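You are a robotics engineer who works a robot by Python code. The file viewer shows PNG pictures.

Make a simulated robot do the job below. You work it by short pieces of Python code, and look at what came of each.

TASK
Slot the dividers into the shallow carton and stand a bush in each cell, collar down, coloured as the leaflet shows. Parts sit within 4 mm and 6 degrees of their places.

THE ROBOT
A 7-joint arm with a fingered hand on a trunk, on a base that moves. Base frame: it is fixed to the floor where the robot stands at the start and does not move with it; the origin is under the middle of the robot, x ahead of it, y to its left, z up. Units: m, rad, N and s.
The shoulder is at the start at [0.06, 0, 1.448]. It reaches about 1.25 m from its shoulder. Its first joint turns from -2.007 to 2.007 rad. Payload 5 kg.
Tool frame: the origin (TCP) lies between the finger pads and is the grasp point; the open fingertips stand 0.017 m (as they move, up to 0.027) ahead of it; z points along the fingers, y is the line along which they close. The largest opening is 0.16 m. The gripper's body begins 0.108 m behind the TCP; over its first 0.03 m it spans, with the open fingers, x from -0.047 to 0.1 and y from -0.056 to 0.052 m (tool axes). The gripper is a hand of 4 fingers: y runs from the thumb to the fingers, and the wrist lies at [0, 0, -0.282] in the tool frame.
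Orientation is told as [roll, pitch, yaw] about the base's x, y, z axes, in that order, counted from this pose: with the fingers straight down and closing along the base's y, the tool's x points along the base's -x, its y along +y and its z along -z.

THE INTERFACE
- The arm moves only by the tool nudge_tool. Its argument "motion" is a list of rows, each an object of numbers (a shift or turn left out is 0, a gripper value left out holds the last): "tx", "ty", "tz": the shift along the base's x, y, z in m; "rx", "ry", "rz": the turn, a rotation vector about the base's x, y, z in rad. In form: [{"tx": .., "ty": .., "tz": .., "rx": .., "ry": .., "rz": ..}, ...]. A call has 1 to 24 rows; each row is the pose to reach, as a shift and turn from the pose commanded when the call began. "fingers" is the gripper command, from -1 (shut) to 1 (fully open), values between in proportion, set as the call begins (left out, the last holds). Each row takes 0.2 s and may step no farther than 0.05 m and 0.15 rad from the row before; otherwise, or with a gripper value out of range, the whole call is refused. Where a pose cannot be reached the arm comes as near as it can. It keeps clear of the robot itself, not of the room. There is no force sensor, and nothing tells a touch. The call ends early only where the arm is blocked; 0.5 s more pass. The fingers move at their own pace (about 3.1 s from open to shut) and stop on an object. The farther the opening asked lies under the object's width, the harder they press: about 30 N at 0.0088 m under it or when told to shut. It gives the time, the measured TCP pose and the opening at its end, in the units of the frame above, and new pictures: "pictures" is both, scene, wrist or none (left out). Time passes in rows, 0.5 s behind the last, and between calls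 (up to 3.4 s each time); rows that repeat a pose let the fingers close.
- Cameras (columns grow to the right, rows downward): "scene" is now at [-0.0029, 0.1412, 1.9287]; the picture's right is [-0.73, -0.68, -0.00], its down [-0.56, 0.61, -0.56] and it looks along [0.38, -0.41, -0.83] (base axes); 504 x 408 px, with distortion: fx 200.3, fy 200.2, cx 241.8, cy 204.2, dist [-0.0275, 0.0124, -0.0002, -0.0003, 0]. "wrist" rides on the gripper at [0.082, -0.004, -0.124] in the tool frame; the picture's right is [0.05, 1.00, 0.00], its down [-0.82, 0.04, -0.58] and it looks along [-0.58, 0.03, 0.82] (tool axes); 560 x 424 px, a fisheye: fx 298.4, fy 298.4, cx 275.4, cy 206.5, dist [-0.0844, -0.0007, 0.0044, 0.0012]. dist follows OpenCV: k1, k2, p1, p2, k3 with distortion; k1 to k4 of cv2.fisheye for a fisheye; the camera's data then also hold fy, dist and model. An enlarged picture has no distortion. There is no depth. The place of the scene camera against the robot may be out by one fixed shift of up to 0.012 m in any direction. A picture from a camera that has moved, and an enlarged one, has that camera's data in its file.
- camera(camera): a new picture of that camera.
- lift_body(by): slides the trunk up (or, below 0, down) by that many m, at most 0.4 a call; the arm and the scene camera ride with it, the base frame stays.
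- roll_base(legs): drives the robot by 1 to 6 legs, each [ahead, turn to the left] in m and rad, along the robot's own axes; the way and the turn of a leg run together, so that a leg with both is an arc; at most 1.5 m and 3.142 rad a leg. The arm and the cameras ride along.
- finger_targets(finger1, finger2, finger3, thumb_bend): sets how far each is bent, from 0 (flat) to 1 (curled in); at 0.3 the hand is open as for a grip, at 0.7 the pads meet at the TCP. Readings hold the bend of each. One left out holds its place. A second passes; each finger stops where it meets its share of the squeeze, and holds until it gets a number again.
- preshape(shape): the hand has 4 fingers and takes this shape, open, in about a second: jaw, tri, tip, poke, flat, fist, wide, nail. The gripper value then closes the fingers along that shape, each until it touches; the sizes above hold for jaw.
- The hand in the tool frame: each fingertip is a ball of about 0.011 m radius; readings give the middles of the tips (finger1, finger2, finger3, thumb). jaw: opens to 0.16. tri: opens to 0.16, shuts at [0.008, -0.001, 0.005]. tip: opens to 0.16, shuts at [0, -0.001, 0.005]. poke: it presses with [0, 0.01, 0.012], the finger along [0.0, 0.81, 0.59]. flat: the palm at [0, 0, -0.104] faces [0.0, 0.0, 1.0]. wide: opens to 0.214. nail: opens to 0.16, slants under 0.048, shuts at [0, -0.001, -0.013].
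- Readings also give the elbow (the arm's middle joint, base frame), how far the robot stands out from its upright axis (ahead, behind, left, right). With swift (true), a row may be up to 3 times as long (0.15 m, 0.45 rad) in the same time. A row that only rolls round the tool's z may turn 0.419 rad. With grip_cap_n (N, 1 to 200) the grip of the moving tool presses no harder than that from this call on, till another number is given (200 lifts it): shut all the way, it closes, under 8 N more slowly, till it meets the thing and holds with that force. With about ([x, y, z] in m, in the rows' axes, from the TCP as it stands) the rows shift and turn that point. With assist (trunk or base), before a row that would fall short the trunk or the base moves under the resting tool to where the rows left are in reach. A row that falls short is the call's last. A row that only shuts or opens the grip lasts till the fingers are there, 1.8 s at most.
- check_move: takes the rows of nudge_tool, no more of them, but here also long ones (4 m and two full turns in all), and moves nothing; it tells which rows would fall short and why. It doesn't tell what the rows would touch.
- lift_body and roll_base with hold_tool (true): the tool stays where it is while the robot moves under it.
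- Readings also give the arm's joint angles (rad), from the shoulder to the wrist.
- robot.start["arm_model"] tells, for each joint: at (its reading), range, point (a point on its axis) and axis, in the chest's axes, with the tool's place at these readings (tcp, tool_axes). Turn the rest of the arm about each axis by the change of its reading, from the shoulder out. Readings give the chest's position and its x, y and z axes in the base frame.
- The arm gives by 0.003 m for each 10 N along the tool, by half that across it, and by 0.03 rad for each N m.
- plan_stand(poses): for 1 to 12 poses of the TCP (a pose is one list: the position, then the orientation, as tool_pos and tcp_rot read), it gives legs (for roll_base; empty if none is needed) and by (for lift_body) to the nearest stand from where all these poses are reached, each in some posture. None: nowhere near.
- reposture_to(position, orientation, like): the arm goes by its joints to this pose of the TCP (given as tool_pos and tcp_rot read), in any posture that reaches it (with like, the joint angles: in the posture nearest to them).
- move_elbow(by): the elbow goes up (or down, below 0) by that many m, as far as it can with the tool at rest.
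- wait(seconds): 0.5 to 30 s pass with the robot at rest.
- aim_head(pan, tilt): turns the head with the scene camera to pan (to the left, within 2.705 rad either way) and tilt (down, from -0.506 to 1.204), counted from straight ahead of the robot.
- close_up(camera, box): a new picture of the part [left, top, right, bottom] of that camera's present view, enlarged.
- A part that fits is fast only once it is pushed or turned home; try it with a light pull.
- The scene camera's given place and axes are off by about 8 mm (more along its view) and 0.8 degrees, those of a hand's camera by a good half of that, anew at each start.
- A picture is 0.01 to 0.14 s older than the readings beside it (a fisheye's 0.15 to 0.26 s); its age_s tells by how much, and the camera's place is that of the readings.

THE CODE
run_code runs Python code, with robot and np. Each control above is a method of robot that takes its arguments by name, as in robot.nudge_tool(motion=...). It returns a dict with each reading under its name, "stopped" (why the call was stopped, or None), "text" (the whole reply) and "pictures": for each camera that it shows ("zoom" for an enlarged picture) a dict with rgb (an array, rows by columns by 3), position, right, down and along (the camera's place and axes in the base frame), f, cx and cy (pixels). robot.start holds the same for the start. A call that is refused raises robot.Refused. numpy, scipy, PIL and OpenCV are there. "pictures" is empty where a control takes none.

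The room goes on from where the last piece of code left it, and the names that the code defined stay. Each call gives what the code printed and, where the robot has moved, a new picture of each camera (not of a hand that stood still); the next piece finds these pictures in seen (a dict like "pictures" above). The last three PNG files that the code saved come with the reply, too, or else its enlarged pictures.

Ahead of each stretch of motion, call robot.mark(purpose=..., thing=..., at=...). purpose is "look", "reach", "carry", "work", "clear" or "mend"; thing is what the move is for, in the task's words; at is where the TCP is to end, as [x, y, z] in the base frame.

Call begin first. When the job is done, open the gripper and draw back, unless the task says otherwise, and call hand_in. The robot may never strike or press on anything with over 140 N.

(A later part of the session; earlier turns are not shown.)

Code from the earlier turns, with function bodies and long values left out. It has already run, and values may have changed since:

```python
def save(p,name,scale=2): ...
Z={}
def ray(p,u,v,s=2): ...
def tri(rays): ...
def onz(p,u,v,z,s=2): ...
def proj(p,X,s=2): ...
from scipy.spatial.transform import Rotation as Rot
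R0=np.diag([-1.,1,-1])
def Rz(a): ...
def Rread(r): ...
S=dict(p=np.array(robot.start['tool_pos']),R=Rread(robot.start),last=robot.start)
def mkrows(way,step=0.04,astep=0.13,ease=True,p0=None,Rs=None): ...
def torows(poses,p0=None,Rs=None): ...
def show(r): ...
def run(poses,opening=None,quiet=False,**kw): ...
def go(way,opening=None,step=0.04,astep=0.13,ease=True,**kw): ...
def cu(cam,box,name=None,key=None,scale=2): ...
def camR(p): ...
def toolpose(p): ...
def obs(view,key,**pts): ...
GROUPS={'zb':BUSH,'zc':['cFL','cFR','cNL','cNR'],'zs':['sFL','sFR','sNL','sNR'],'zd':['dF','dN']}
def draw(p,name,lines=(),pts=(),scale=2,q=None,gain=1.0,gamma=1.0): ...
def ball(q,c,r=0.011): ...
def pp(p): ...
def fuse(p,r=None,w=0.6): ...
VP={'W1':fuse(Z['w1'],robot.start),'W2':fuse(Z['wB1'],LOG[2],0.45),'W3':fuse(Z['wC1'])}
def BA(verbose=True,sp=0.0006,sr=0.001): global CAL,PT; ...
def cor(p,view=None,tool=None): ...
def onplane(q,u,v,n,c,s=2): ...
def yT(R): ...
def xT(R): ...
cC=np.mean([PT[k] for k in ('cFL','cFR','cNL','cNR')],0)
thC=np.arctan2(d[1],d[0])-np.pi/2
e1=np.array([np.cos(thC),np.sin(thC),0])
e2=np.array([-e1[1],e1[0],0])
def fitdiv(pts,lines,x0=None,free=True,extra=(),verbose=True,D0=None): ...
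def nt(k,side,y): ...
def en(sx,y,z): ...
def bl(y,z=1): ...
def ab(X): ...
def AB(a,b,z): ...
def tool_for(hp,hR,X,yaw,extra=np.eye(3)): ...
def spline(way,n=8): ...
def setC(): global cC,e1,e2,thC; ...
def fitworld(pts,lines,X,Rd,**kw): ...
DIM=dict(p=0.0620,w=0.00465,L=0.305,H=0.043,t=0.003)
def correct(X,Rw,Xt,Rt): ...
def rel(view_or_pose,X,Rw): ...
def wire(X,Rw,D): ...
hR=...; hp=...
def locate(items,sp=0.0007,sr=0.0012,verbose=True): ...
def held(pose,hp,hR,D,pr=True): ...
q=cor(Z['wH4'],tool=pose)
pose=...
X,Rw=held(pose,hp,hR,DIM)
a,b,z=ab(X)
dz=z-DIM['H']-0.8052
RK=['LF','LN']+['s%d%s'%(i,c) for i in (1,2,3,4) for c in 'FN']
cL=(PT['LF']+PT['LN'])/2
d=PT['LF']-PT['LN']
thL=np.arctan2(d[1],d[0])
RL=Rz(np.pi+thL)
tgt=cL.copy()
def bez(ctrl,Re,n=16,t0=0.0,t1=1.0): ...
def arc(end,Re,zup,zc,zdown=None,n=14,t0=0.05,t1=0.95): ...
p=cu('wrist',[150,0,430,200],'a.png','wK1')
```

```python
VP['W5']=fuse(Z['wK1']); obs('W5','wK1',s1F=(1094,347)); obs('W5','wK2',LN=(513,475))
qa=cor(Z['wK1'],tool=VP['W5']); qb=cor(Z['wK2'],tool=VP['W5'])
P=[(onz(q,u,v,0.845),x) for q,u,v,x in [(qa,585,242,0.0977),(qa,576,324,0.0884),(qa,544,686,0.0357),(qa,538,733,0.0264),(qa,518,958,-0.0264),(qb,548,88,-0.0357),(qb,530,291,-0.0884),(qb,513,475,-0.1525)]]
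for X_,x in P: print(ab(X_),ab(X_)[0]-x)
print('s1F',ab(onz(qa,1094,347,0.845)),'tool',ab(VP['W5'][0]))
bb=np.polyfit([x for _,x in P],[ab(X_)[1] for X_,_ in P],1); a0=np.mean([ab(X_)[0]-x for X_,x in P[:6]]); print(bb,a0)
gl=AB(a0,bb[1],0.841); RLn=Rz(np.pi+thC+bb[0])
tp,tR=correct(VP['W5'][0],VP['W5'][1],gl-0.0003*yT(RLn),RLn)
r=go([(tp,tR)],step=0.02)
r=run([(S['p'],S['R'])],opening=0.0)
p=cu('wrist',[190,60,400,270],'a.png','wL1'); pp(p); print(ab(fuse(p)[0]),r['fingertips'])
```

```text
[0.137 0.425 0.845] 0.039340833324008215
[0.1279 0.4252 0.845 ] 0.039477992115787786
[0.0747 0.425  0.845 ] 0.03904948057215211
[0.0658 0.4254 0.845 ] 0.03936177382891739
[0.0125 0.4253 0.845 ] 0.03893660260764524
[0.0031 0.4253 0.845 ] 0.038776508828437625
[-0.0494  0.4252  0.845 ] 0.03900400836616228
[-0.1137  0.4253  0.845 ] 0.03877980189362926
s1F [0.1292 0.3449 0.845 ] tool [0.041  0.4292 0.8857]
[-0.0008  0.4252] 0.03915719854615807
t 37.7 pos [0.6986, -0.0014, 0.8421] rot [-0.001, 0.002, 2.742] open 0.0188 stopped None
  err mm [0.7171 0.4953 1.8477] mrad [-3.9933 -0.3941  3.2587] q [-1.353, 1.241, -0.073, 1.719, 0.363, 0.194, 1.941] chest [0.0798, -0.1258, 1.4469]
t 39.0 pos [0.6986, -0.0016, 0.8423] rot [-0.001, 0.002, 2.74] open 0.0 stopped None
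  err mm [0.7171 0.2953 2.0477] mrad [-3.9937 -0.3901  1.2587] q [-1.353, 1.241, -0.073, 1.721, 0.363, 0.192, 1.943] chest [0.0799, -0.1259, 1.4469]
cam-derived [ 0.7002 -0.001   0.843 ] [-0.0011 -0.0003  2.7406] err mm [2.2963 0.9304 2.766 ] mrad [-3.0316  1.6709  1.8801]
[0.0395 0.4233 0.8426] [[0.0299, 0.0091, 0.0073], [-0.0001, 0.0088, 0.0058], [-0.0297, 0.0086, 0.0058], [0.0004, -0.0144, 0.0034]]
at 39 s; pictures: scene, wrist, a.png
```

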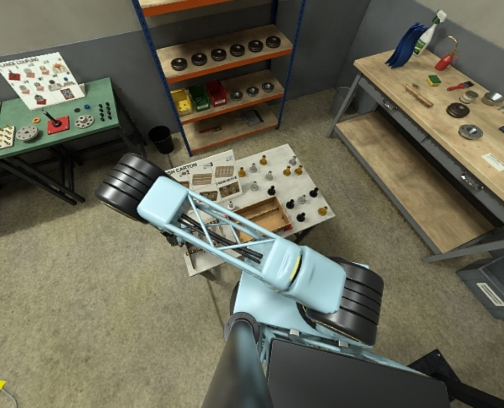

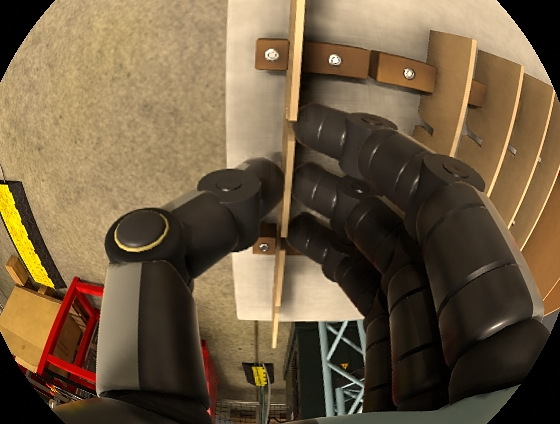

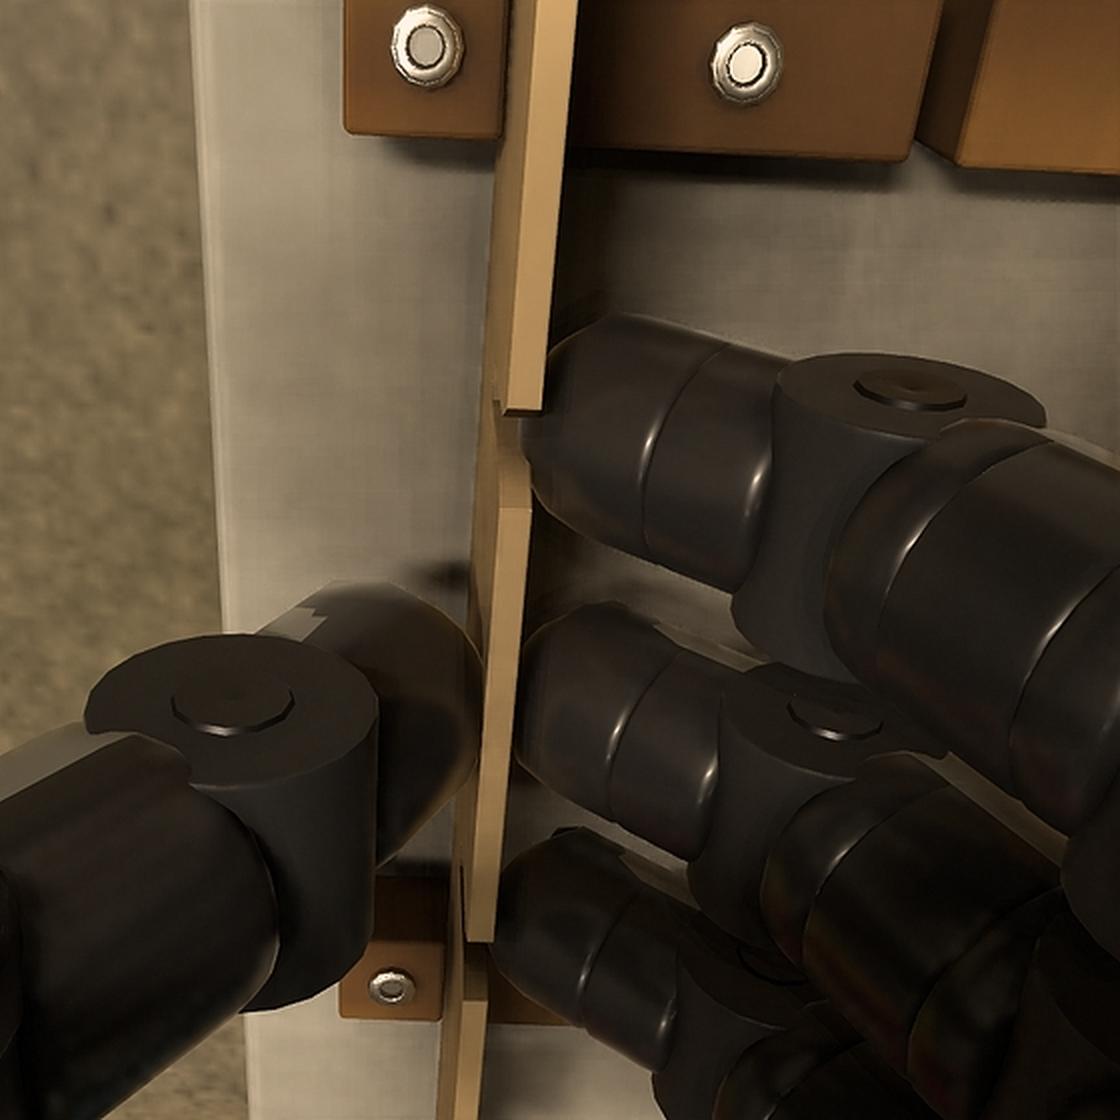

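```python
qT=cor(robot.camera(camera='wrist')['pictures']['wrist']|{'read':S['last']},tool='T')
for x in (0.0135,0.016): print('th DIP',onplane(qT,228.5,186.5,[1,0,0],x,1),'PIP',onplane(qT,142,229,[1,0,0],x+0.003,1),'f1 DIP',onplane(qT,372,121,[1,0,0],x+0.028,1),'PIP',onplane(qT,458,167,[1,0,0],x+0.029,1))
robot.mark(purpose='carry',thing='long divider',at=[float(x) for x in (cC-0.031*e1)[:2]]+[0.846])
yL=thC+1.5*np.pi
hp2=np.array([-0.0005,0.0008,-0.0025]); hR2=Rot.from_rotvec([np.radians(6),0,0]).as_matrix()
tp,tR=tool_for(hp2,hR2,AB(-0.031,0,0.8774+0.009+0.0437),yL)
r=go(arc(tp,tR,0.90,0.96,t0=0.15,t1=0.97),step=0.035,astep=0.12)
cu('wrist',[170,0,400,170],'a.png','wM2'); p=cu('wrist',[235,230,345,350],'b.png','wM4'); pp(p)
cu('wrist',[60,0,500,110],'c.png','wM3')
```

```text
th DIP [ 0.0135 -0.025  -0.021 ] PIP [ 0.0165 -0.0492 -0.0519] f1 DIP [ 0.0415  0.0283 -0.014 ] PIP [ 0.0425  0.0479 -0.0486]
th DIP [ 0.016  -0.0244 -0.0249] PIP [ 0.019  -0.0475 -0.0547] f1 DIP [ 0.044   0.0254 -0.0218] PIP [ 0.045   0.0434 -0.0539]
t 43.2 pos [0.4689, -0.3631, 0.9289] rot [0.104, 0.0, -1.977] open 0.0 stopped None
  err mm [ 0.0158 -0.1294  1.3699] mrad [ 0.2826  0.662  -5.3845] q [-0.904, 1.096, -0.363, 2.37, -0.675, -0.503, 0.78] chest [0.0797, -0.1263, 1.4466]
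cam-derived [ 0.4689 -0.362   0.9274] [ 0.1026  0.0013 -1.9776] err mm [ 0.0222  1.0133 -0.0861] mrad [ 2.0637  1.3977 -5.9771]
at 43 s; pictures: scene, wrist, a.png, b.png, c.png
```

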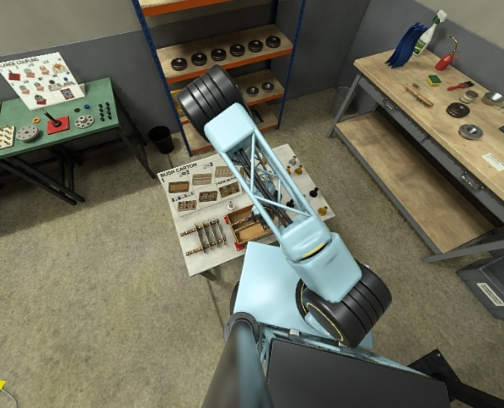

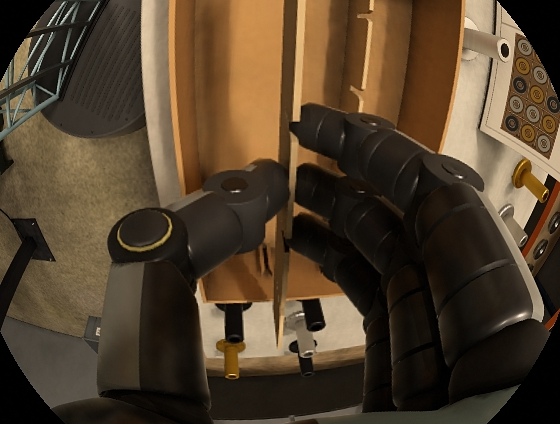

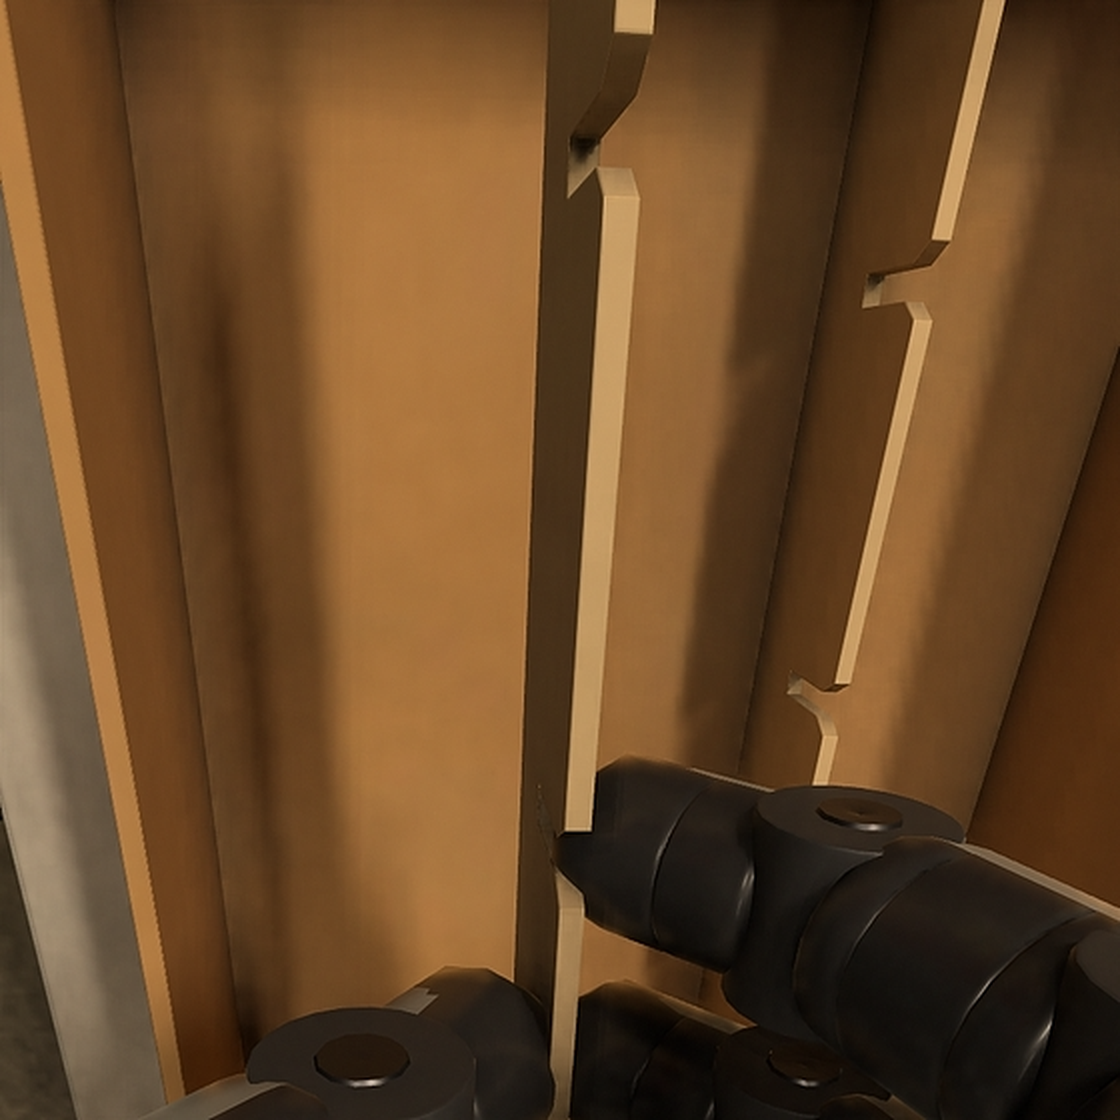

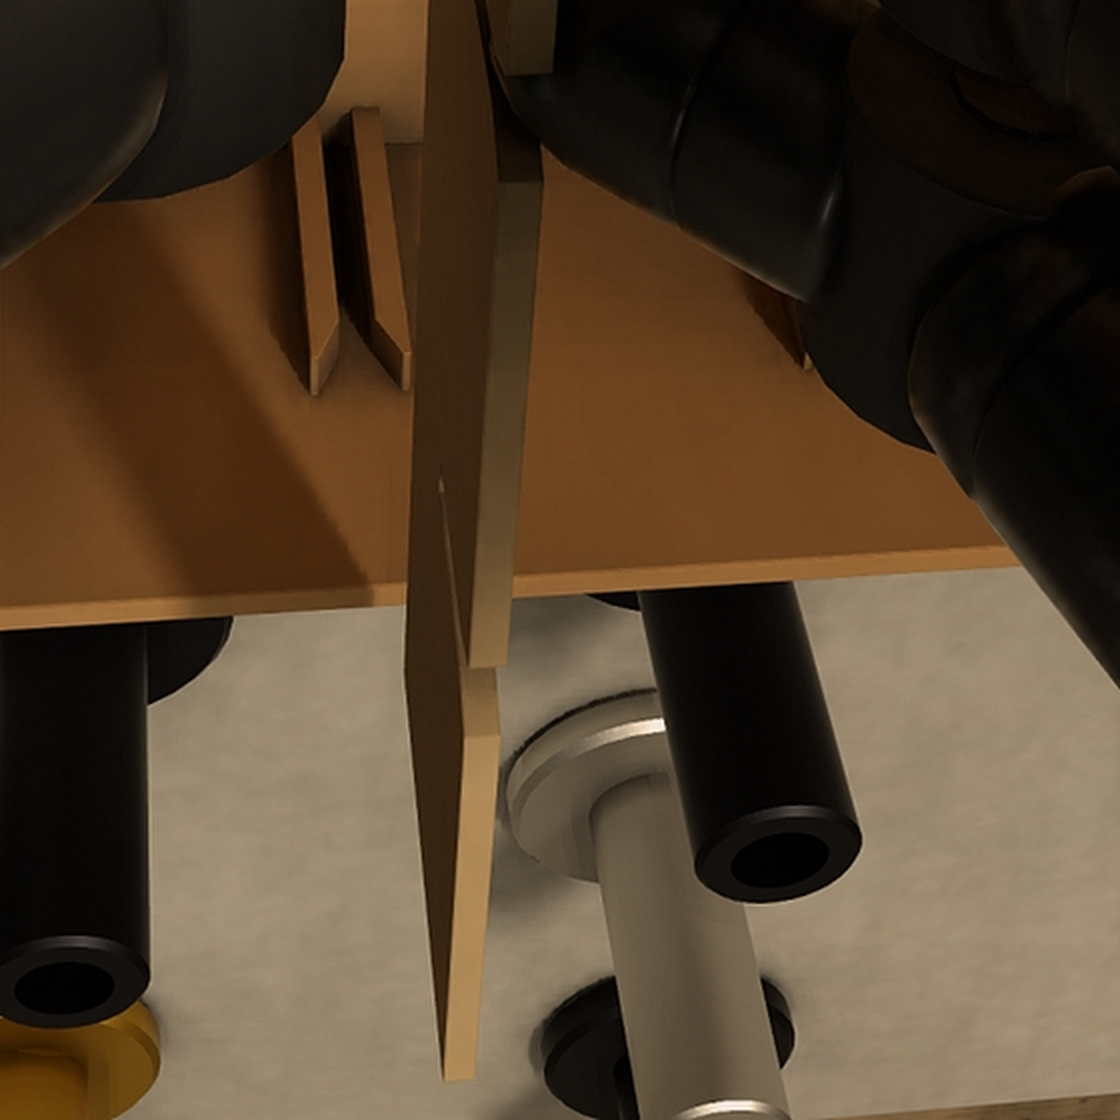

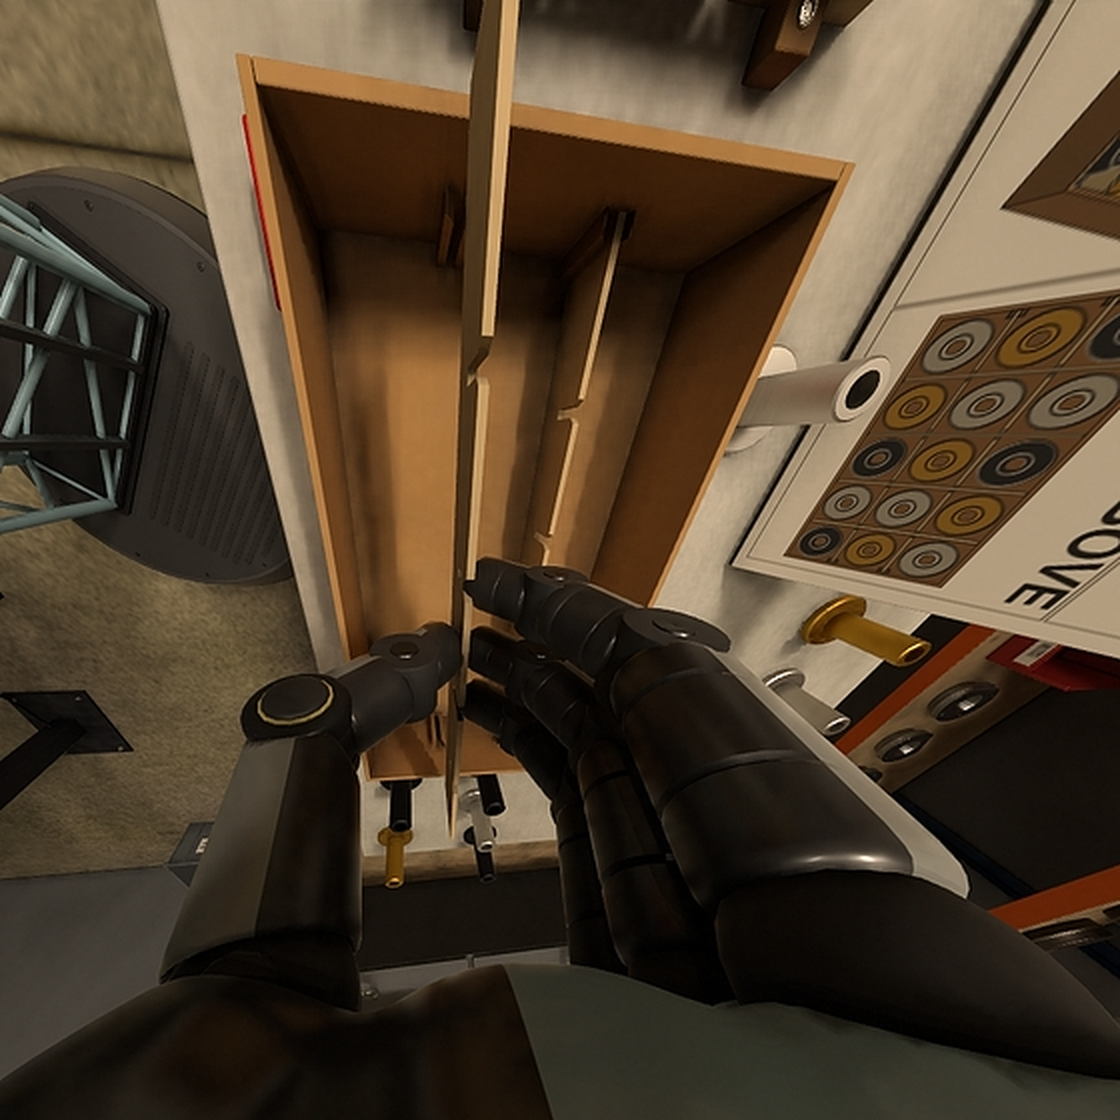

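```python
cu('scene',[226,218,250,242],'c.png','sM2')
qa=cor(Z['wM2'],tool='T'); qb=cor(Z['wM4'],tool='T')
pts=[(qa,nt(1.5,1,-1),615,32),(qa,nt(1.5,1,1),653,33),(qa,nt(1.5,-1,-1),603,196),(qa,nt(1.5,-1,1),639,198),(qa,nt(.5,1,-1),565,831),(qa,nt(.5,1,1),591,831),
(qb,nt(-.5,1,-1),506,74),(qb,nt(-.5,1,1),552,73),(qb,nt(-.5,-1,-1),499,182),(qb,nt(-.5,-1,1),542,180),(qb,nt(-1.5,1,-1),469,667),(qb,nt(-1.5,1,1),507,665),(qb,nt(-1.5,-1,-1),464,737),(qb,nt(-1.5,-1,1),500,735),(qb,en(-1,-1,0),443,1080),(qb,en(-1,1,0),474,1078),(qb,en(-1,-1,1),404,668)]
lines=[(qa,bl(-1),548,5),(qa,bl(-1),514,970),(qb,bl(-1),430,5)]
hp,hR,D=fitdiv(pts,lines,free=False)
pose=locate([(Z['wM4'],PT['M'],780,859),(Z['wM4'],PT['N'],65,988),(Z['wM3'],PT['J'],863,388),(Z['wM3'],PT['A'],912,652),(Z['wM3'],PT['O'],393,883)])
X,Rw=held(pose,hp,hR,DIM)
q3=cor(Z['wM3'],tool=pose); q4=cor(Z['wM4'],tool=pose); q2=cor(Z['wM2'],tool=pose)
print('corners',ab(onz(q3,236,55,cC[2])),ab(onz(q3,855,163,cC[2])),'inner',ab(onz(q3,258,83,cC[2])),ab(onz(q3,836,181,cC[2])))
print('right rim inner/outer',ab(onz(q4,200,598,cC[2])),ab(onz(q4,200,617,cC[2])),ab(onz(q4,900,552,cC[2])),ab(onz(q4,900,573,cC[2])))
print('rib tips',ab(onplane(q4,313,357,e2,cC@e2-0.1475)),ab(onplane(q4,407,351,e2,cC@e2-0.1475)))
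print('div1 notches',[ab(onz(q2,*uv,0.8489)) for uv in [(941,240),(923,320),(843,684),(829,736)]])
```

```text
pos mm [-0.5427  1.0534 -4.7973] rot deg [ 5.0112 -0.3224 -1.2337] sd [0.0643 0.0342 0.0989] [0.1175 0.0481 0.0235] 
dims {'p': np.float64(0.062), 'w': np.float64(0.00466), 'L': np.float64(0.305), 'H': np.float64(0.04372), 't': np.float64(0.00299)} rms 0.5324078646476427 max 2.6404369309464975
locate d [ 0.6669  0.4593 -0.6609  0.5876 -0.7375  0.3023] max res 0.9526460555330566
end 1 top [-0.0331  0.1534  0.9317] bottom [-0.0324  0.1532  0.888 ]
end -1 top [-0.0282 -0.1515  0.9334] bottom [-0.0275 -0.1518  0.8897]
corners [-0.0946  0.1562  0.8772] [0.0951 0.1565 0.8772] inner [-0.0902  0.1528  0.8772] [0.0912 0.1528 0.8772]
right rim inner/outer [-0.0509 -0.1536  0.8772] [-0.0509 -0.1571  0.8772] [ 0.0302 -0.1533  0.8772] [ 0.0308 -0.1573  0.8772]
rib tips [-0.0363 -0.1475  0.8483] [-0.0248 -0.1475  0.8482]
div1 notches [array([0.0323, 0.0971, 0.8489]), array([0.0323, 0.0878, 0.8489]), array([0.0323, 0.0351, 0.8489]), array([0.0319, 0.0258, 0.8489])]
at 43 s; pictures: c.png
```

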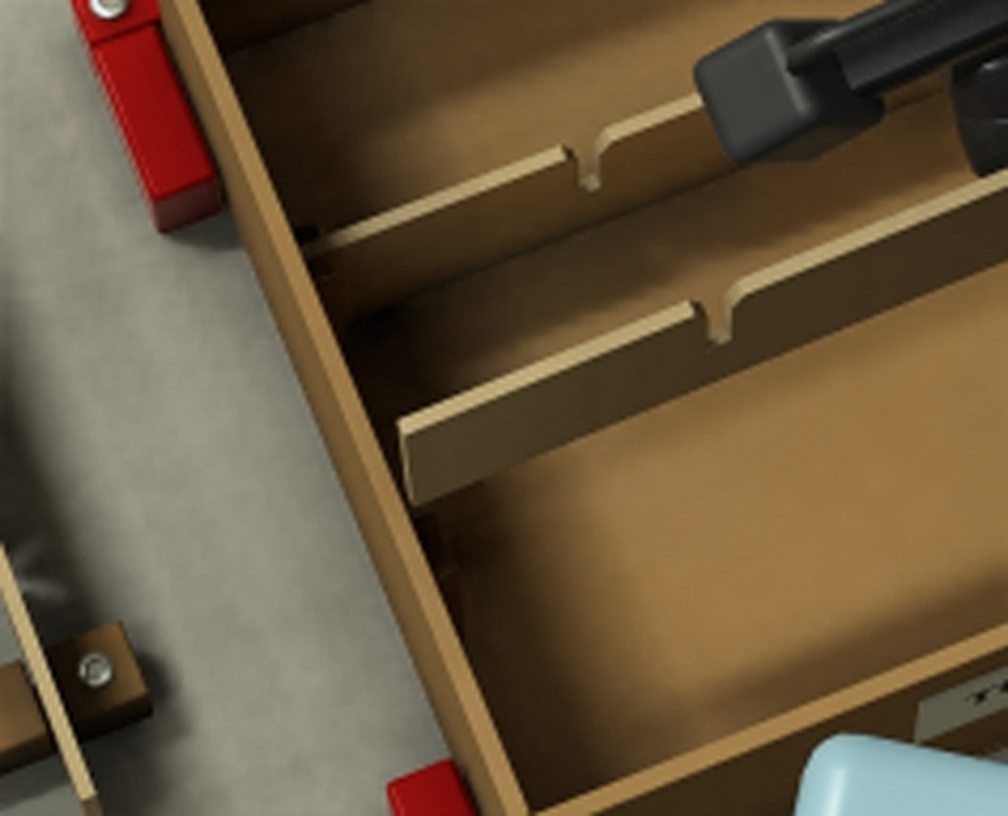

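```python
for key,edge,corner,zb,top in [('sM2',[(181,0),(527,808)],(413,506),0.888,(401,427)),('sG2',[(294,236),(527,812)],(415,495),0.8866,(396,404)),('sH2',[(296,236),(528,812)],(412,510),0.8802,(393,420))]:
    q=cor(Z[key],view='S4'); print(key,[ab(onz(q,*e,cC[2])) for e in edge],ab(onz(q,*corner,zb)),ab(onz(q,*top,zb+0.0437)))
q=cor(Z['sM2'],view='S4'); print('notch div1',ab(onz(q,564,149,0.8489)),'held',ab(onz(q,692,305,0.932)))
cu('wrist',[20,0,540,30],'a.png','wM5')
```

```text
sM2 [array([0.0775, 0.1569, 0.8772]), array([-0.0903,  0.1538,  0.8772])] [-0.0342  0.1531  0.888 ] [-0.0334  0.1532  0.9317]
sG2 [array([0.091 , 0.1533, 0.8772]), array([-0.031 ,  0.1535,  0.8772])] [0.0303 0.1513 0.8866] [0.0318 0.1517 0.9303]
sH2 [array([0.0909, 0.1532, 0.8772]), array([-0.0311,  0.1535,  0.8772])] [0.0301 0.1526 0.8802] [0.0315 0.153  0.9239]
notch div1 [0.0324 0.0978 0.8489] held [-0.0322  0.0982  0.932 ]
at 43 s; pictures: a.png
```

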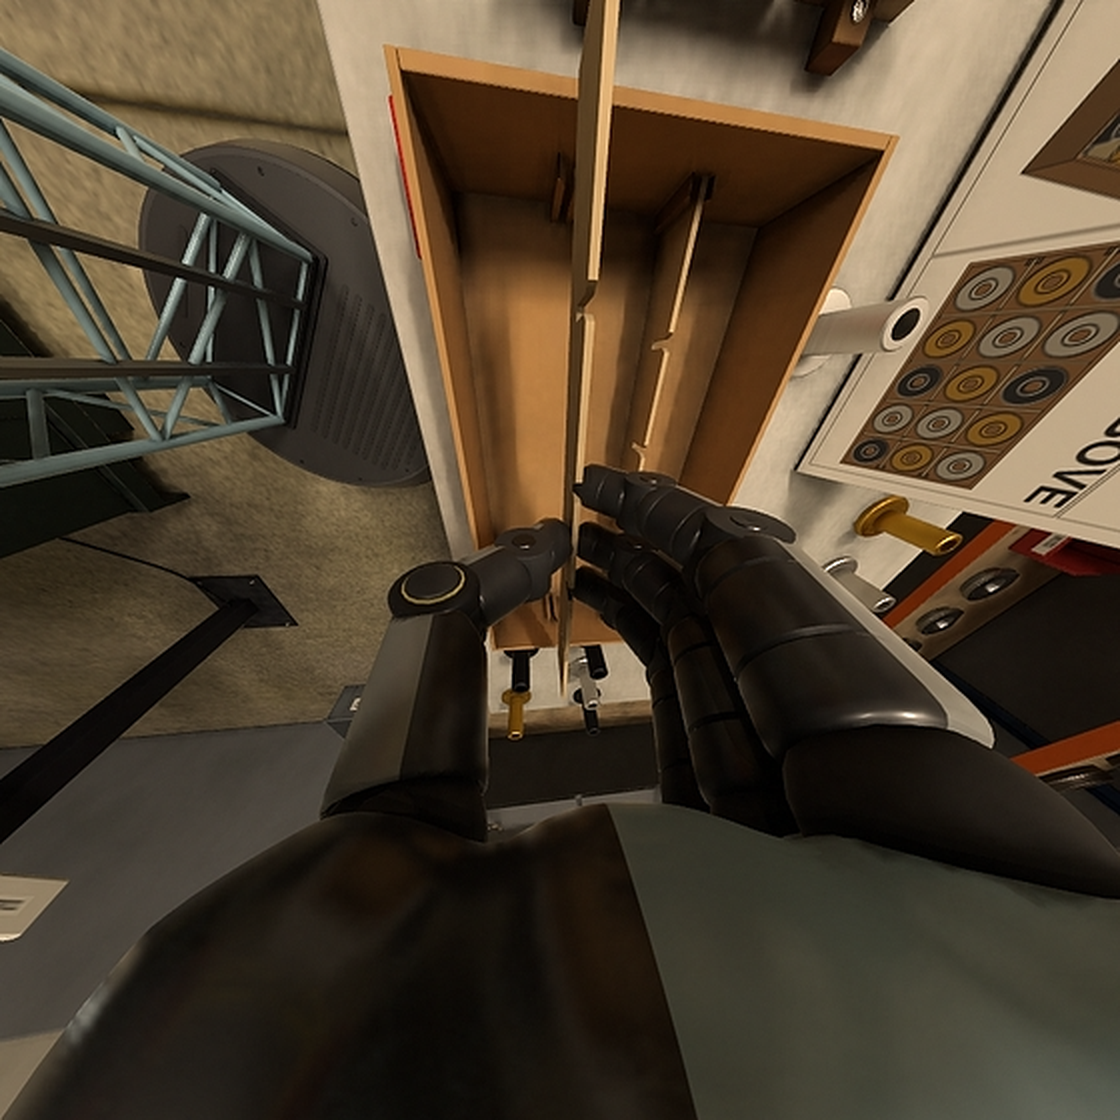

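```python
Rd=Rz(yL)@R0
tp,tR=correct(X,Rw,AB(-0.0307,-0.0001,0.8774+0.0437+0.002),Rd)
r=go([(tp,tR)],step=0.01)
p=cu('wrist',[235,230,345,350],'b.png','wN4'); pp(p)
cu('scene',[226,218,250,242],'c.png','sN2'); cu('wrist',[60,0,500,110],'a.png','wN3')
```

```text
t 43.9 pos [0.47, -0.3623, 0.919] rot [0.088, 0.007, -1.987] open 0.0 stopped None
  err mm [1.6209 1.5405 0.8938] mrad [ 1.6755 -0.4683  0.5342] q [-0.892, 1.115, -0.354, 2.347, -0.703, -0.492, 0.813] chest [0.0797, -0.1256, 1.4468]
cam-derived [ 0.4688 -0.3616  0.9182] [ 0.0871  0.0067 -1.9855] err mm [0.3974 2.1998 0.0599] mrad [1.7707 0.4938 2.0702]
at 44 s; pictures: scene, wrist, b.png, c.png, a.png
```

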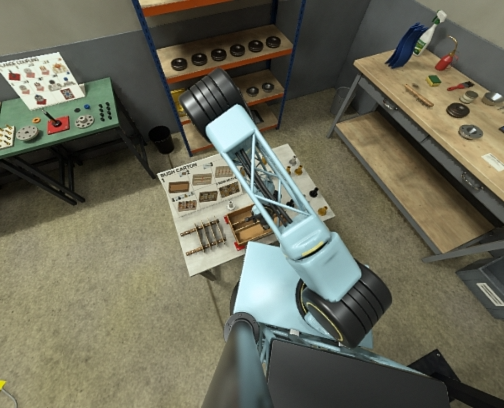

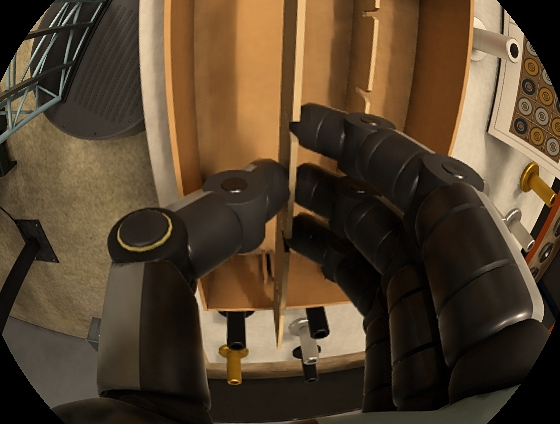

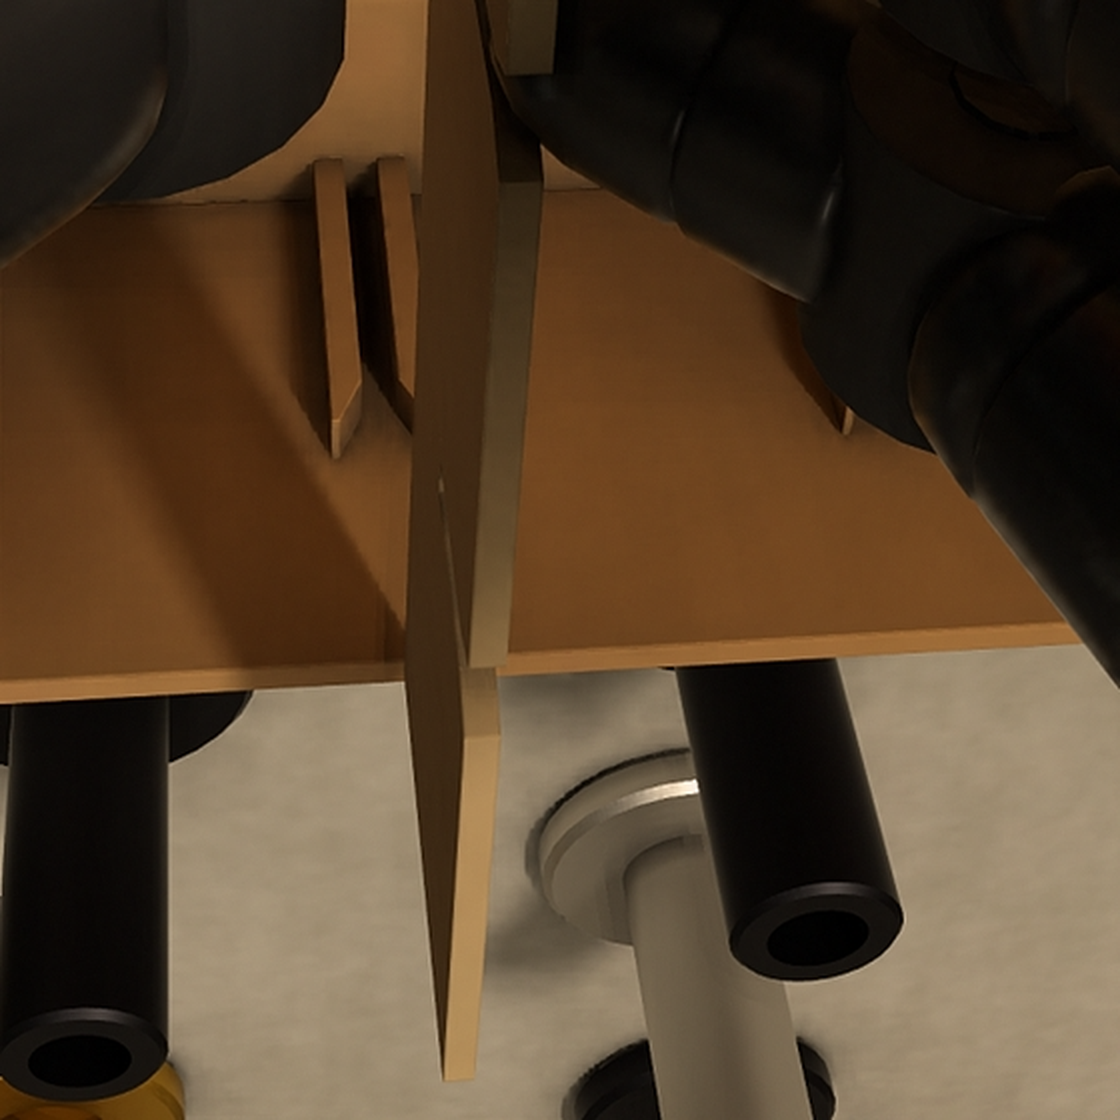

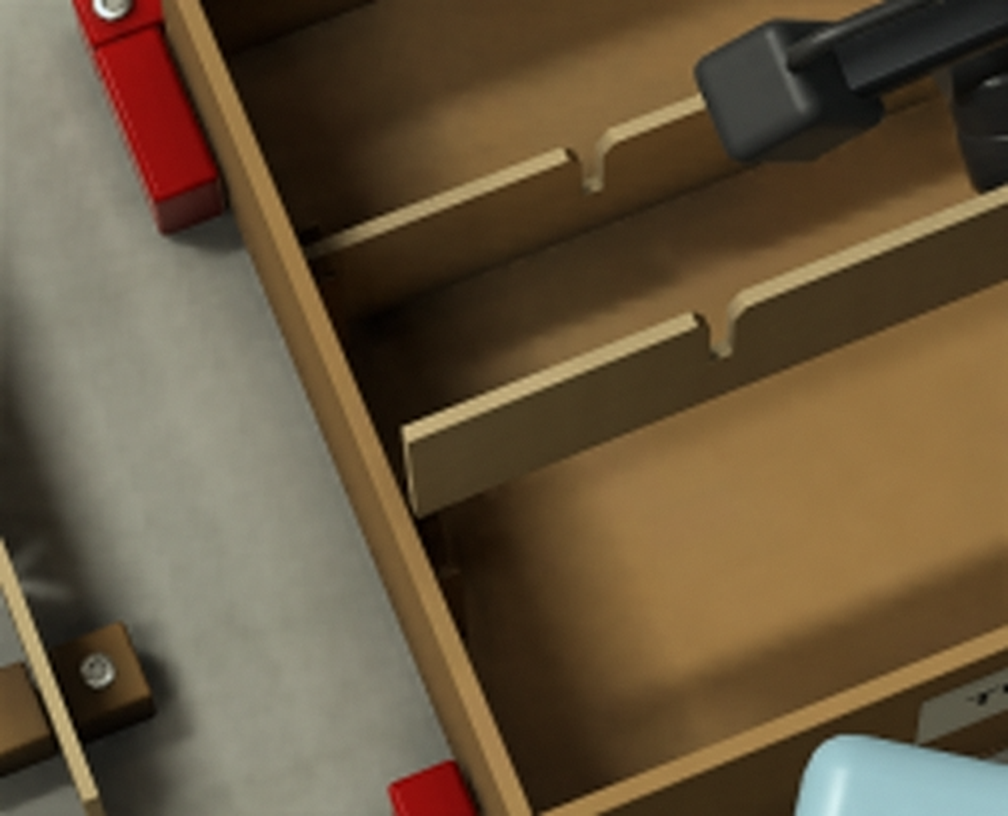

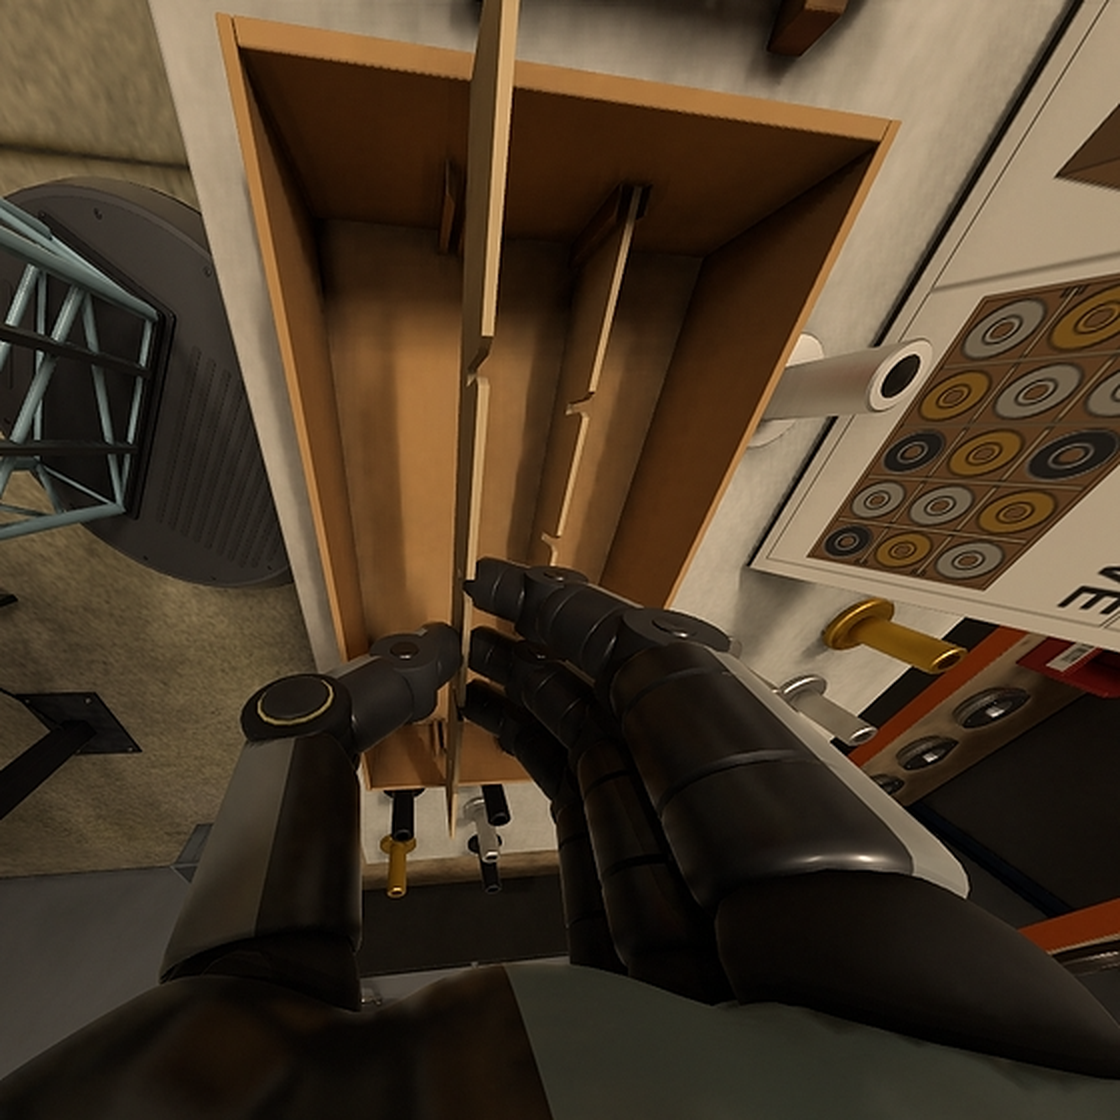

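```python
pose=locate([(Z['wN4'],PT['M'],817,938),(Z['wN4'],PT['N'],80,1060),(Z['wN3'],PT['J'],900,375),(Z['wN3'],PT['A'],947,659),(Z['wN3'],PT['O'],396,893)])
X,Rw=held(pose,hp,hR,DIM)
q3=cor(Z['wN3'],tool=pose); q4=cor(Z['wN4'],tool=pose)
print('corners',ab(onz(q3,216,14,cC[2])),ab(onz(q3,901,122,cC[2])),'inner',ab(onz(q3,240,45,cC[2])),ab(onz(q3,881,141,cC[2])))
print('right rim inner/outer',ab(onz(q4,200,670,cC[2])),ab(onz(q4,200,691,cC[2])),ab(onz(q4,900,629,cC[2])),ab(onz(q4,900,652,cC[2])))
q=cor(Z['sN2'],view='S4'); print([ab(onz(q,*e,cC[2])) for e in [(203,0),(530,810)]],ab(onz(q,417,517,0.8795)),ab(onz(q,404,433,0.923)))
```

```text
locate d [ 0.604  -0.6421 -0.382   0.199  -0.1162  0.4707] max res 0.9172164511552472
end 1 top [-0.031   0.1532  0.9232] bottom [-0.0309  0.1532  0.8795]
end -1 top [-0.0288 -0.1518  0.9231] bottom [-0.0288 -0.1518  0.8794]
corners [-0.0943  0.1579  0.8772] [0.096  0.1579 0.8772] inner [-0.09    0.1545  0.8772] [0.0924 0.1545 0.8772]
right rim inner/outer [-0.0525 -0.1524  0.8772] [-0.0526 -0.1562  0.8772] [ 0.0255 -0.1523  0.8772] [ 0.0262 -0.1566  0.8772]
[array([0.0759, 0.1536, 0.8772]), array([-0.091 ,  0.1539,  0.8772])] [-0.034   0.153   0.8795] [-0.032   0.1529  0.923 ]
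at 44 s; pictures: none, as the robot has not moved
```

```python
r=go([(S['p']-0.0004*e1-[0,0,0.028],Rz(-0.004)@S['R'])],step=0.008)
p=cu('wrist',[235,230,345,350],'b.png','wO4'); pp(p)
cu('scene',[226,218,250,242],'c.png','sO2'); cu('wrist',[60,0,500,110],'a.png','wO3')
```

```text
t 45.3 pos [0.4687, -0.3634, 0.8913] rot [0.087, 0.007, -1.995] open 0.0 stopped None
  err mm [0.6892 0.2844 1.1938] mrad [ 2.0827  0.4337 -3.4596] q [-0.89, 1.183, -0.347, 2.311, -0.665, -0.517, 0.801] chest [0.0798, -0.126, 1.4468]
cam-derived [ 0.4693 -0.3632  0.8905] [ 0.0858  0.0067 -1.9939] err mm [1.2428 0.4762 0.4398] mrad [ 2.3216  1.6799 -2.3752]
at 45 s; pictures: scene, wrist, b.png, c.png, a.png
```

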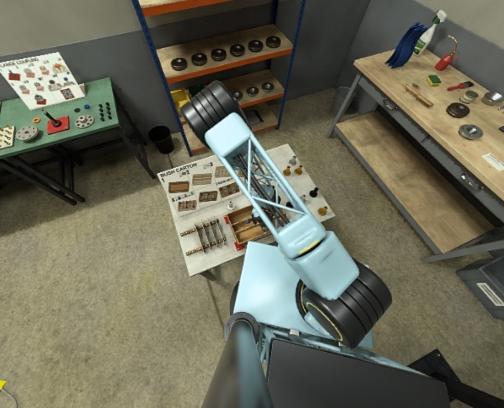

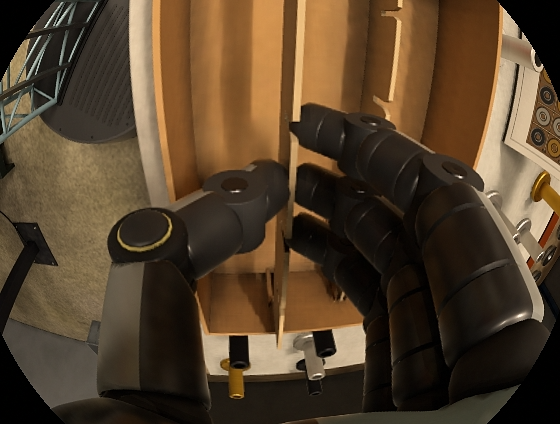

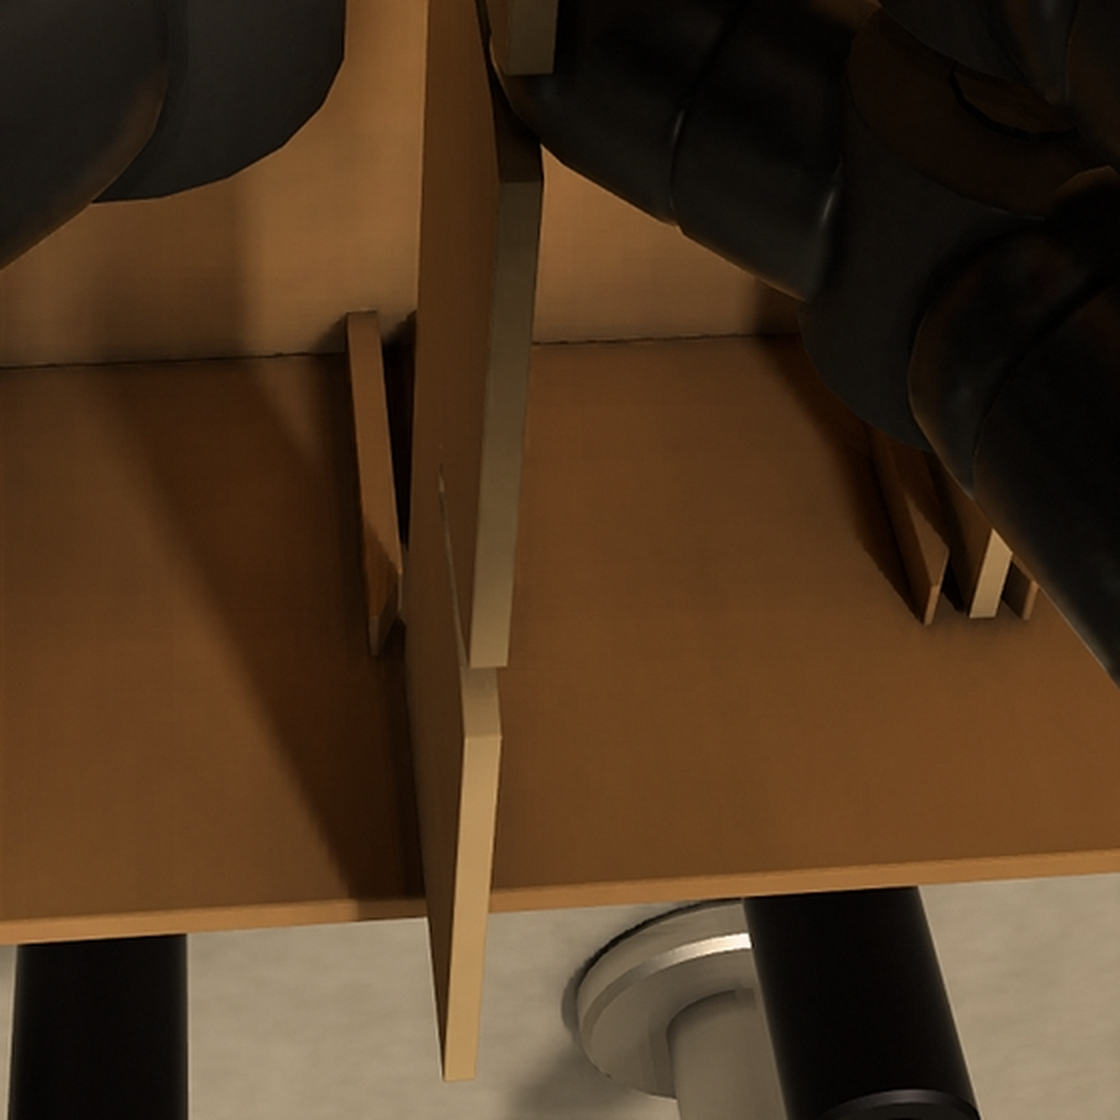

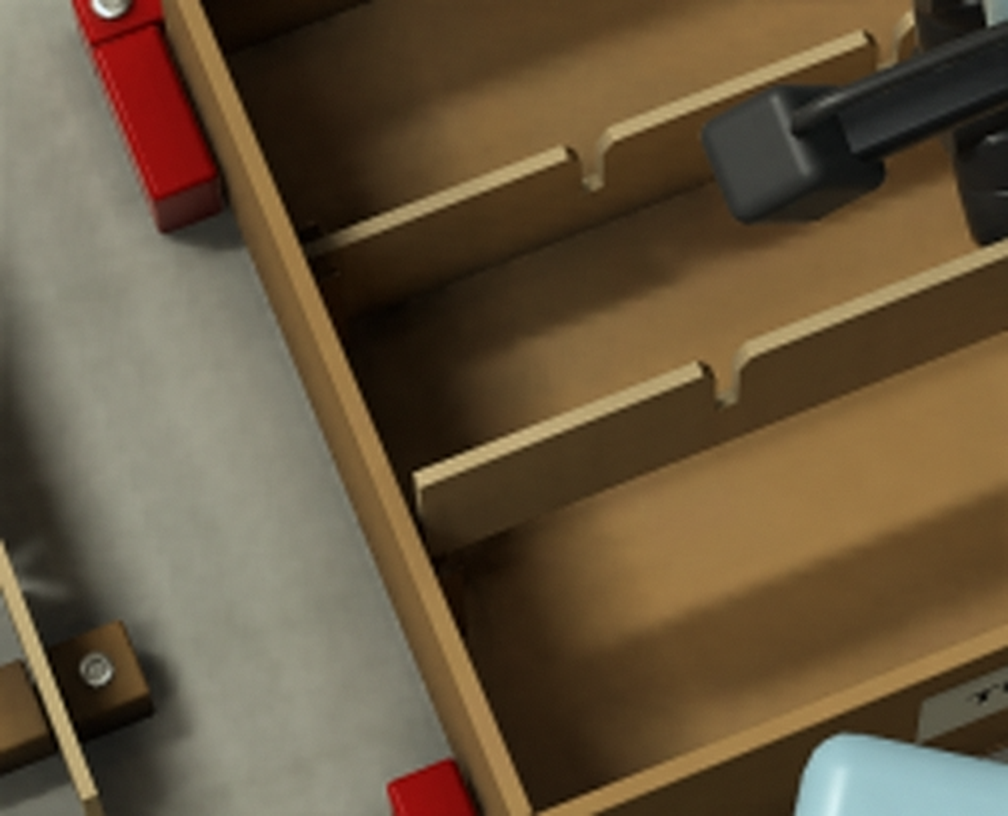

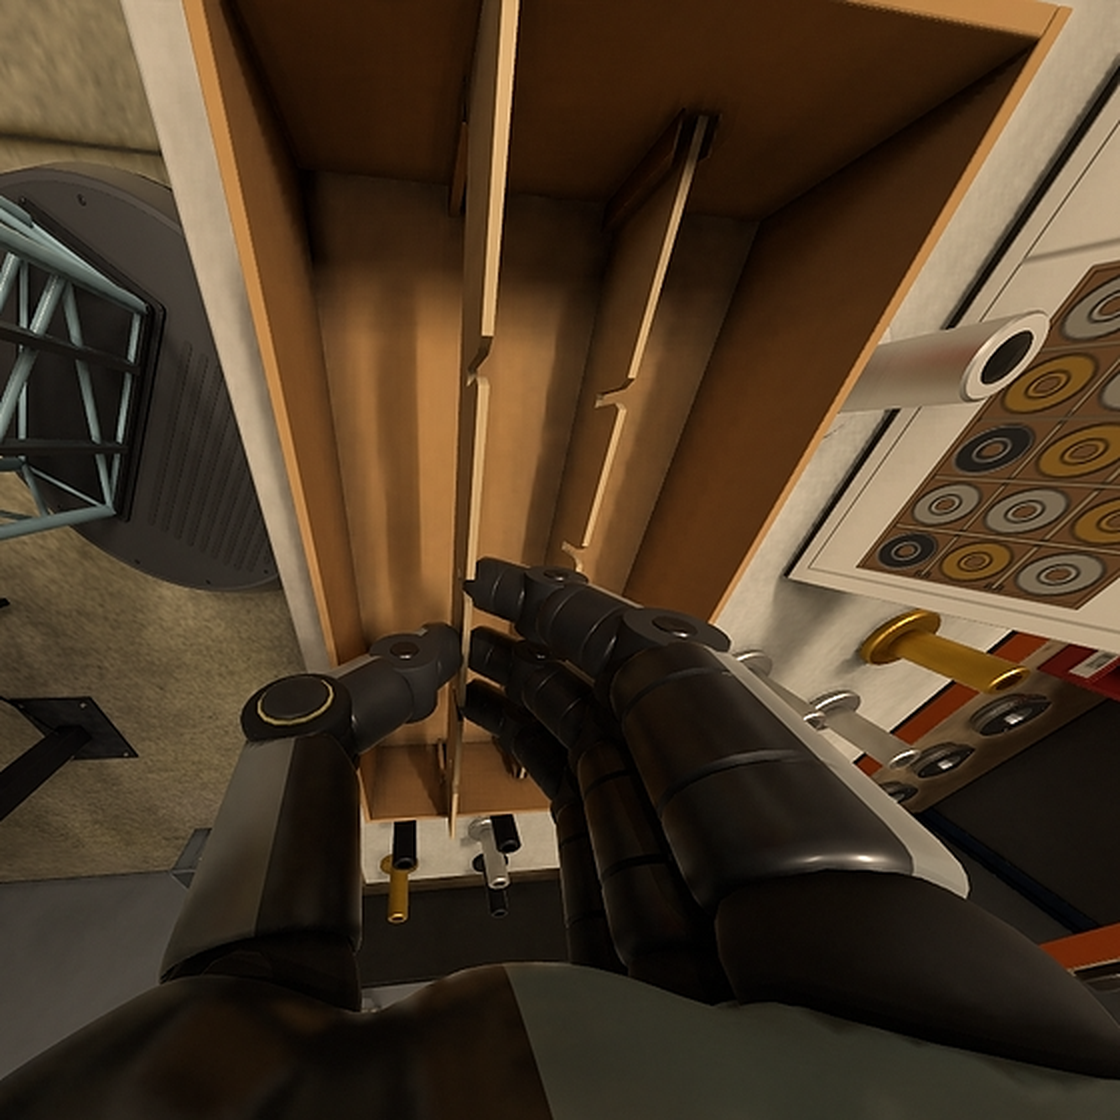

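```python
pose=locate([(Z['wO3'],PT['J'],1006,356),(Z['wO3'],PT['A'],1005,680),(Z['wO3'],PT['O'],398,918),(Z['wO3'],PT['cFL'],1071,8)])
X,Rw=held(pose,hp,hR,DIM); a,b,z=ab(X); dz=z-DIM['H']-0.8052; print(dz)
Ru=Rot.from_rotvec(0.05*e2).as_matrix()@S['R']; base=S['p']-(a+0.0305)*e1*0.7
r=go([(base-[0,0,0.02],S['R']),(base-[0,0,dz],Ru)],step=0.009)
p=cu('wrist',[235,250,365,390],'b.png','wP4'); pp(p)
cu('scene',[214,180,298,250],'c.png','sP'); cu('wrist',[60,0,500,110],'a.png','wP3')
```

```text
locate d [-0.2833  0.7099 -0.5171 -0.2908  0.3321  0.9283] max res 1.3583542898382162
end 1 top [-0.0312  0.1526  0.8953] bottom [-0.0312  0.1526  0.8516]
end -1 top [-0.0314 -0.1524  0.8954] bottom [-0.0314 -0.1524  0.8517]
0.04644800113277958
t 46.9 pos [0.4681, -0.3651, 0.8445] rot [0.038, 0.005, -1.993] open 0.0 stopped None
  err mm [-0.4117 -1.2033  0.8418] mrad [ 0.7663 -0.0598 -1.2273] q [-0.855, 1.267, -0.307, 2.218, -0.691, -0.466, 0.829] chest [0.0797, -0.126, 1.447]
cam-derived [ 0.4685 -0.3648  0.8448] [ 0.0362  0.0048 -1.9929] err mm [ 0.0267 -0.9338  1.1762] mrad [ 1.2864  1.6604 -1.096 ]
at 47 s; pictures: scene, wrist, b.png, c.png, a.png
```

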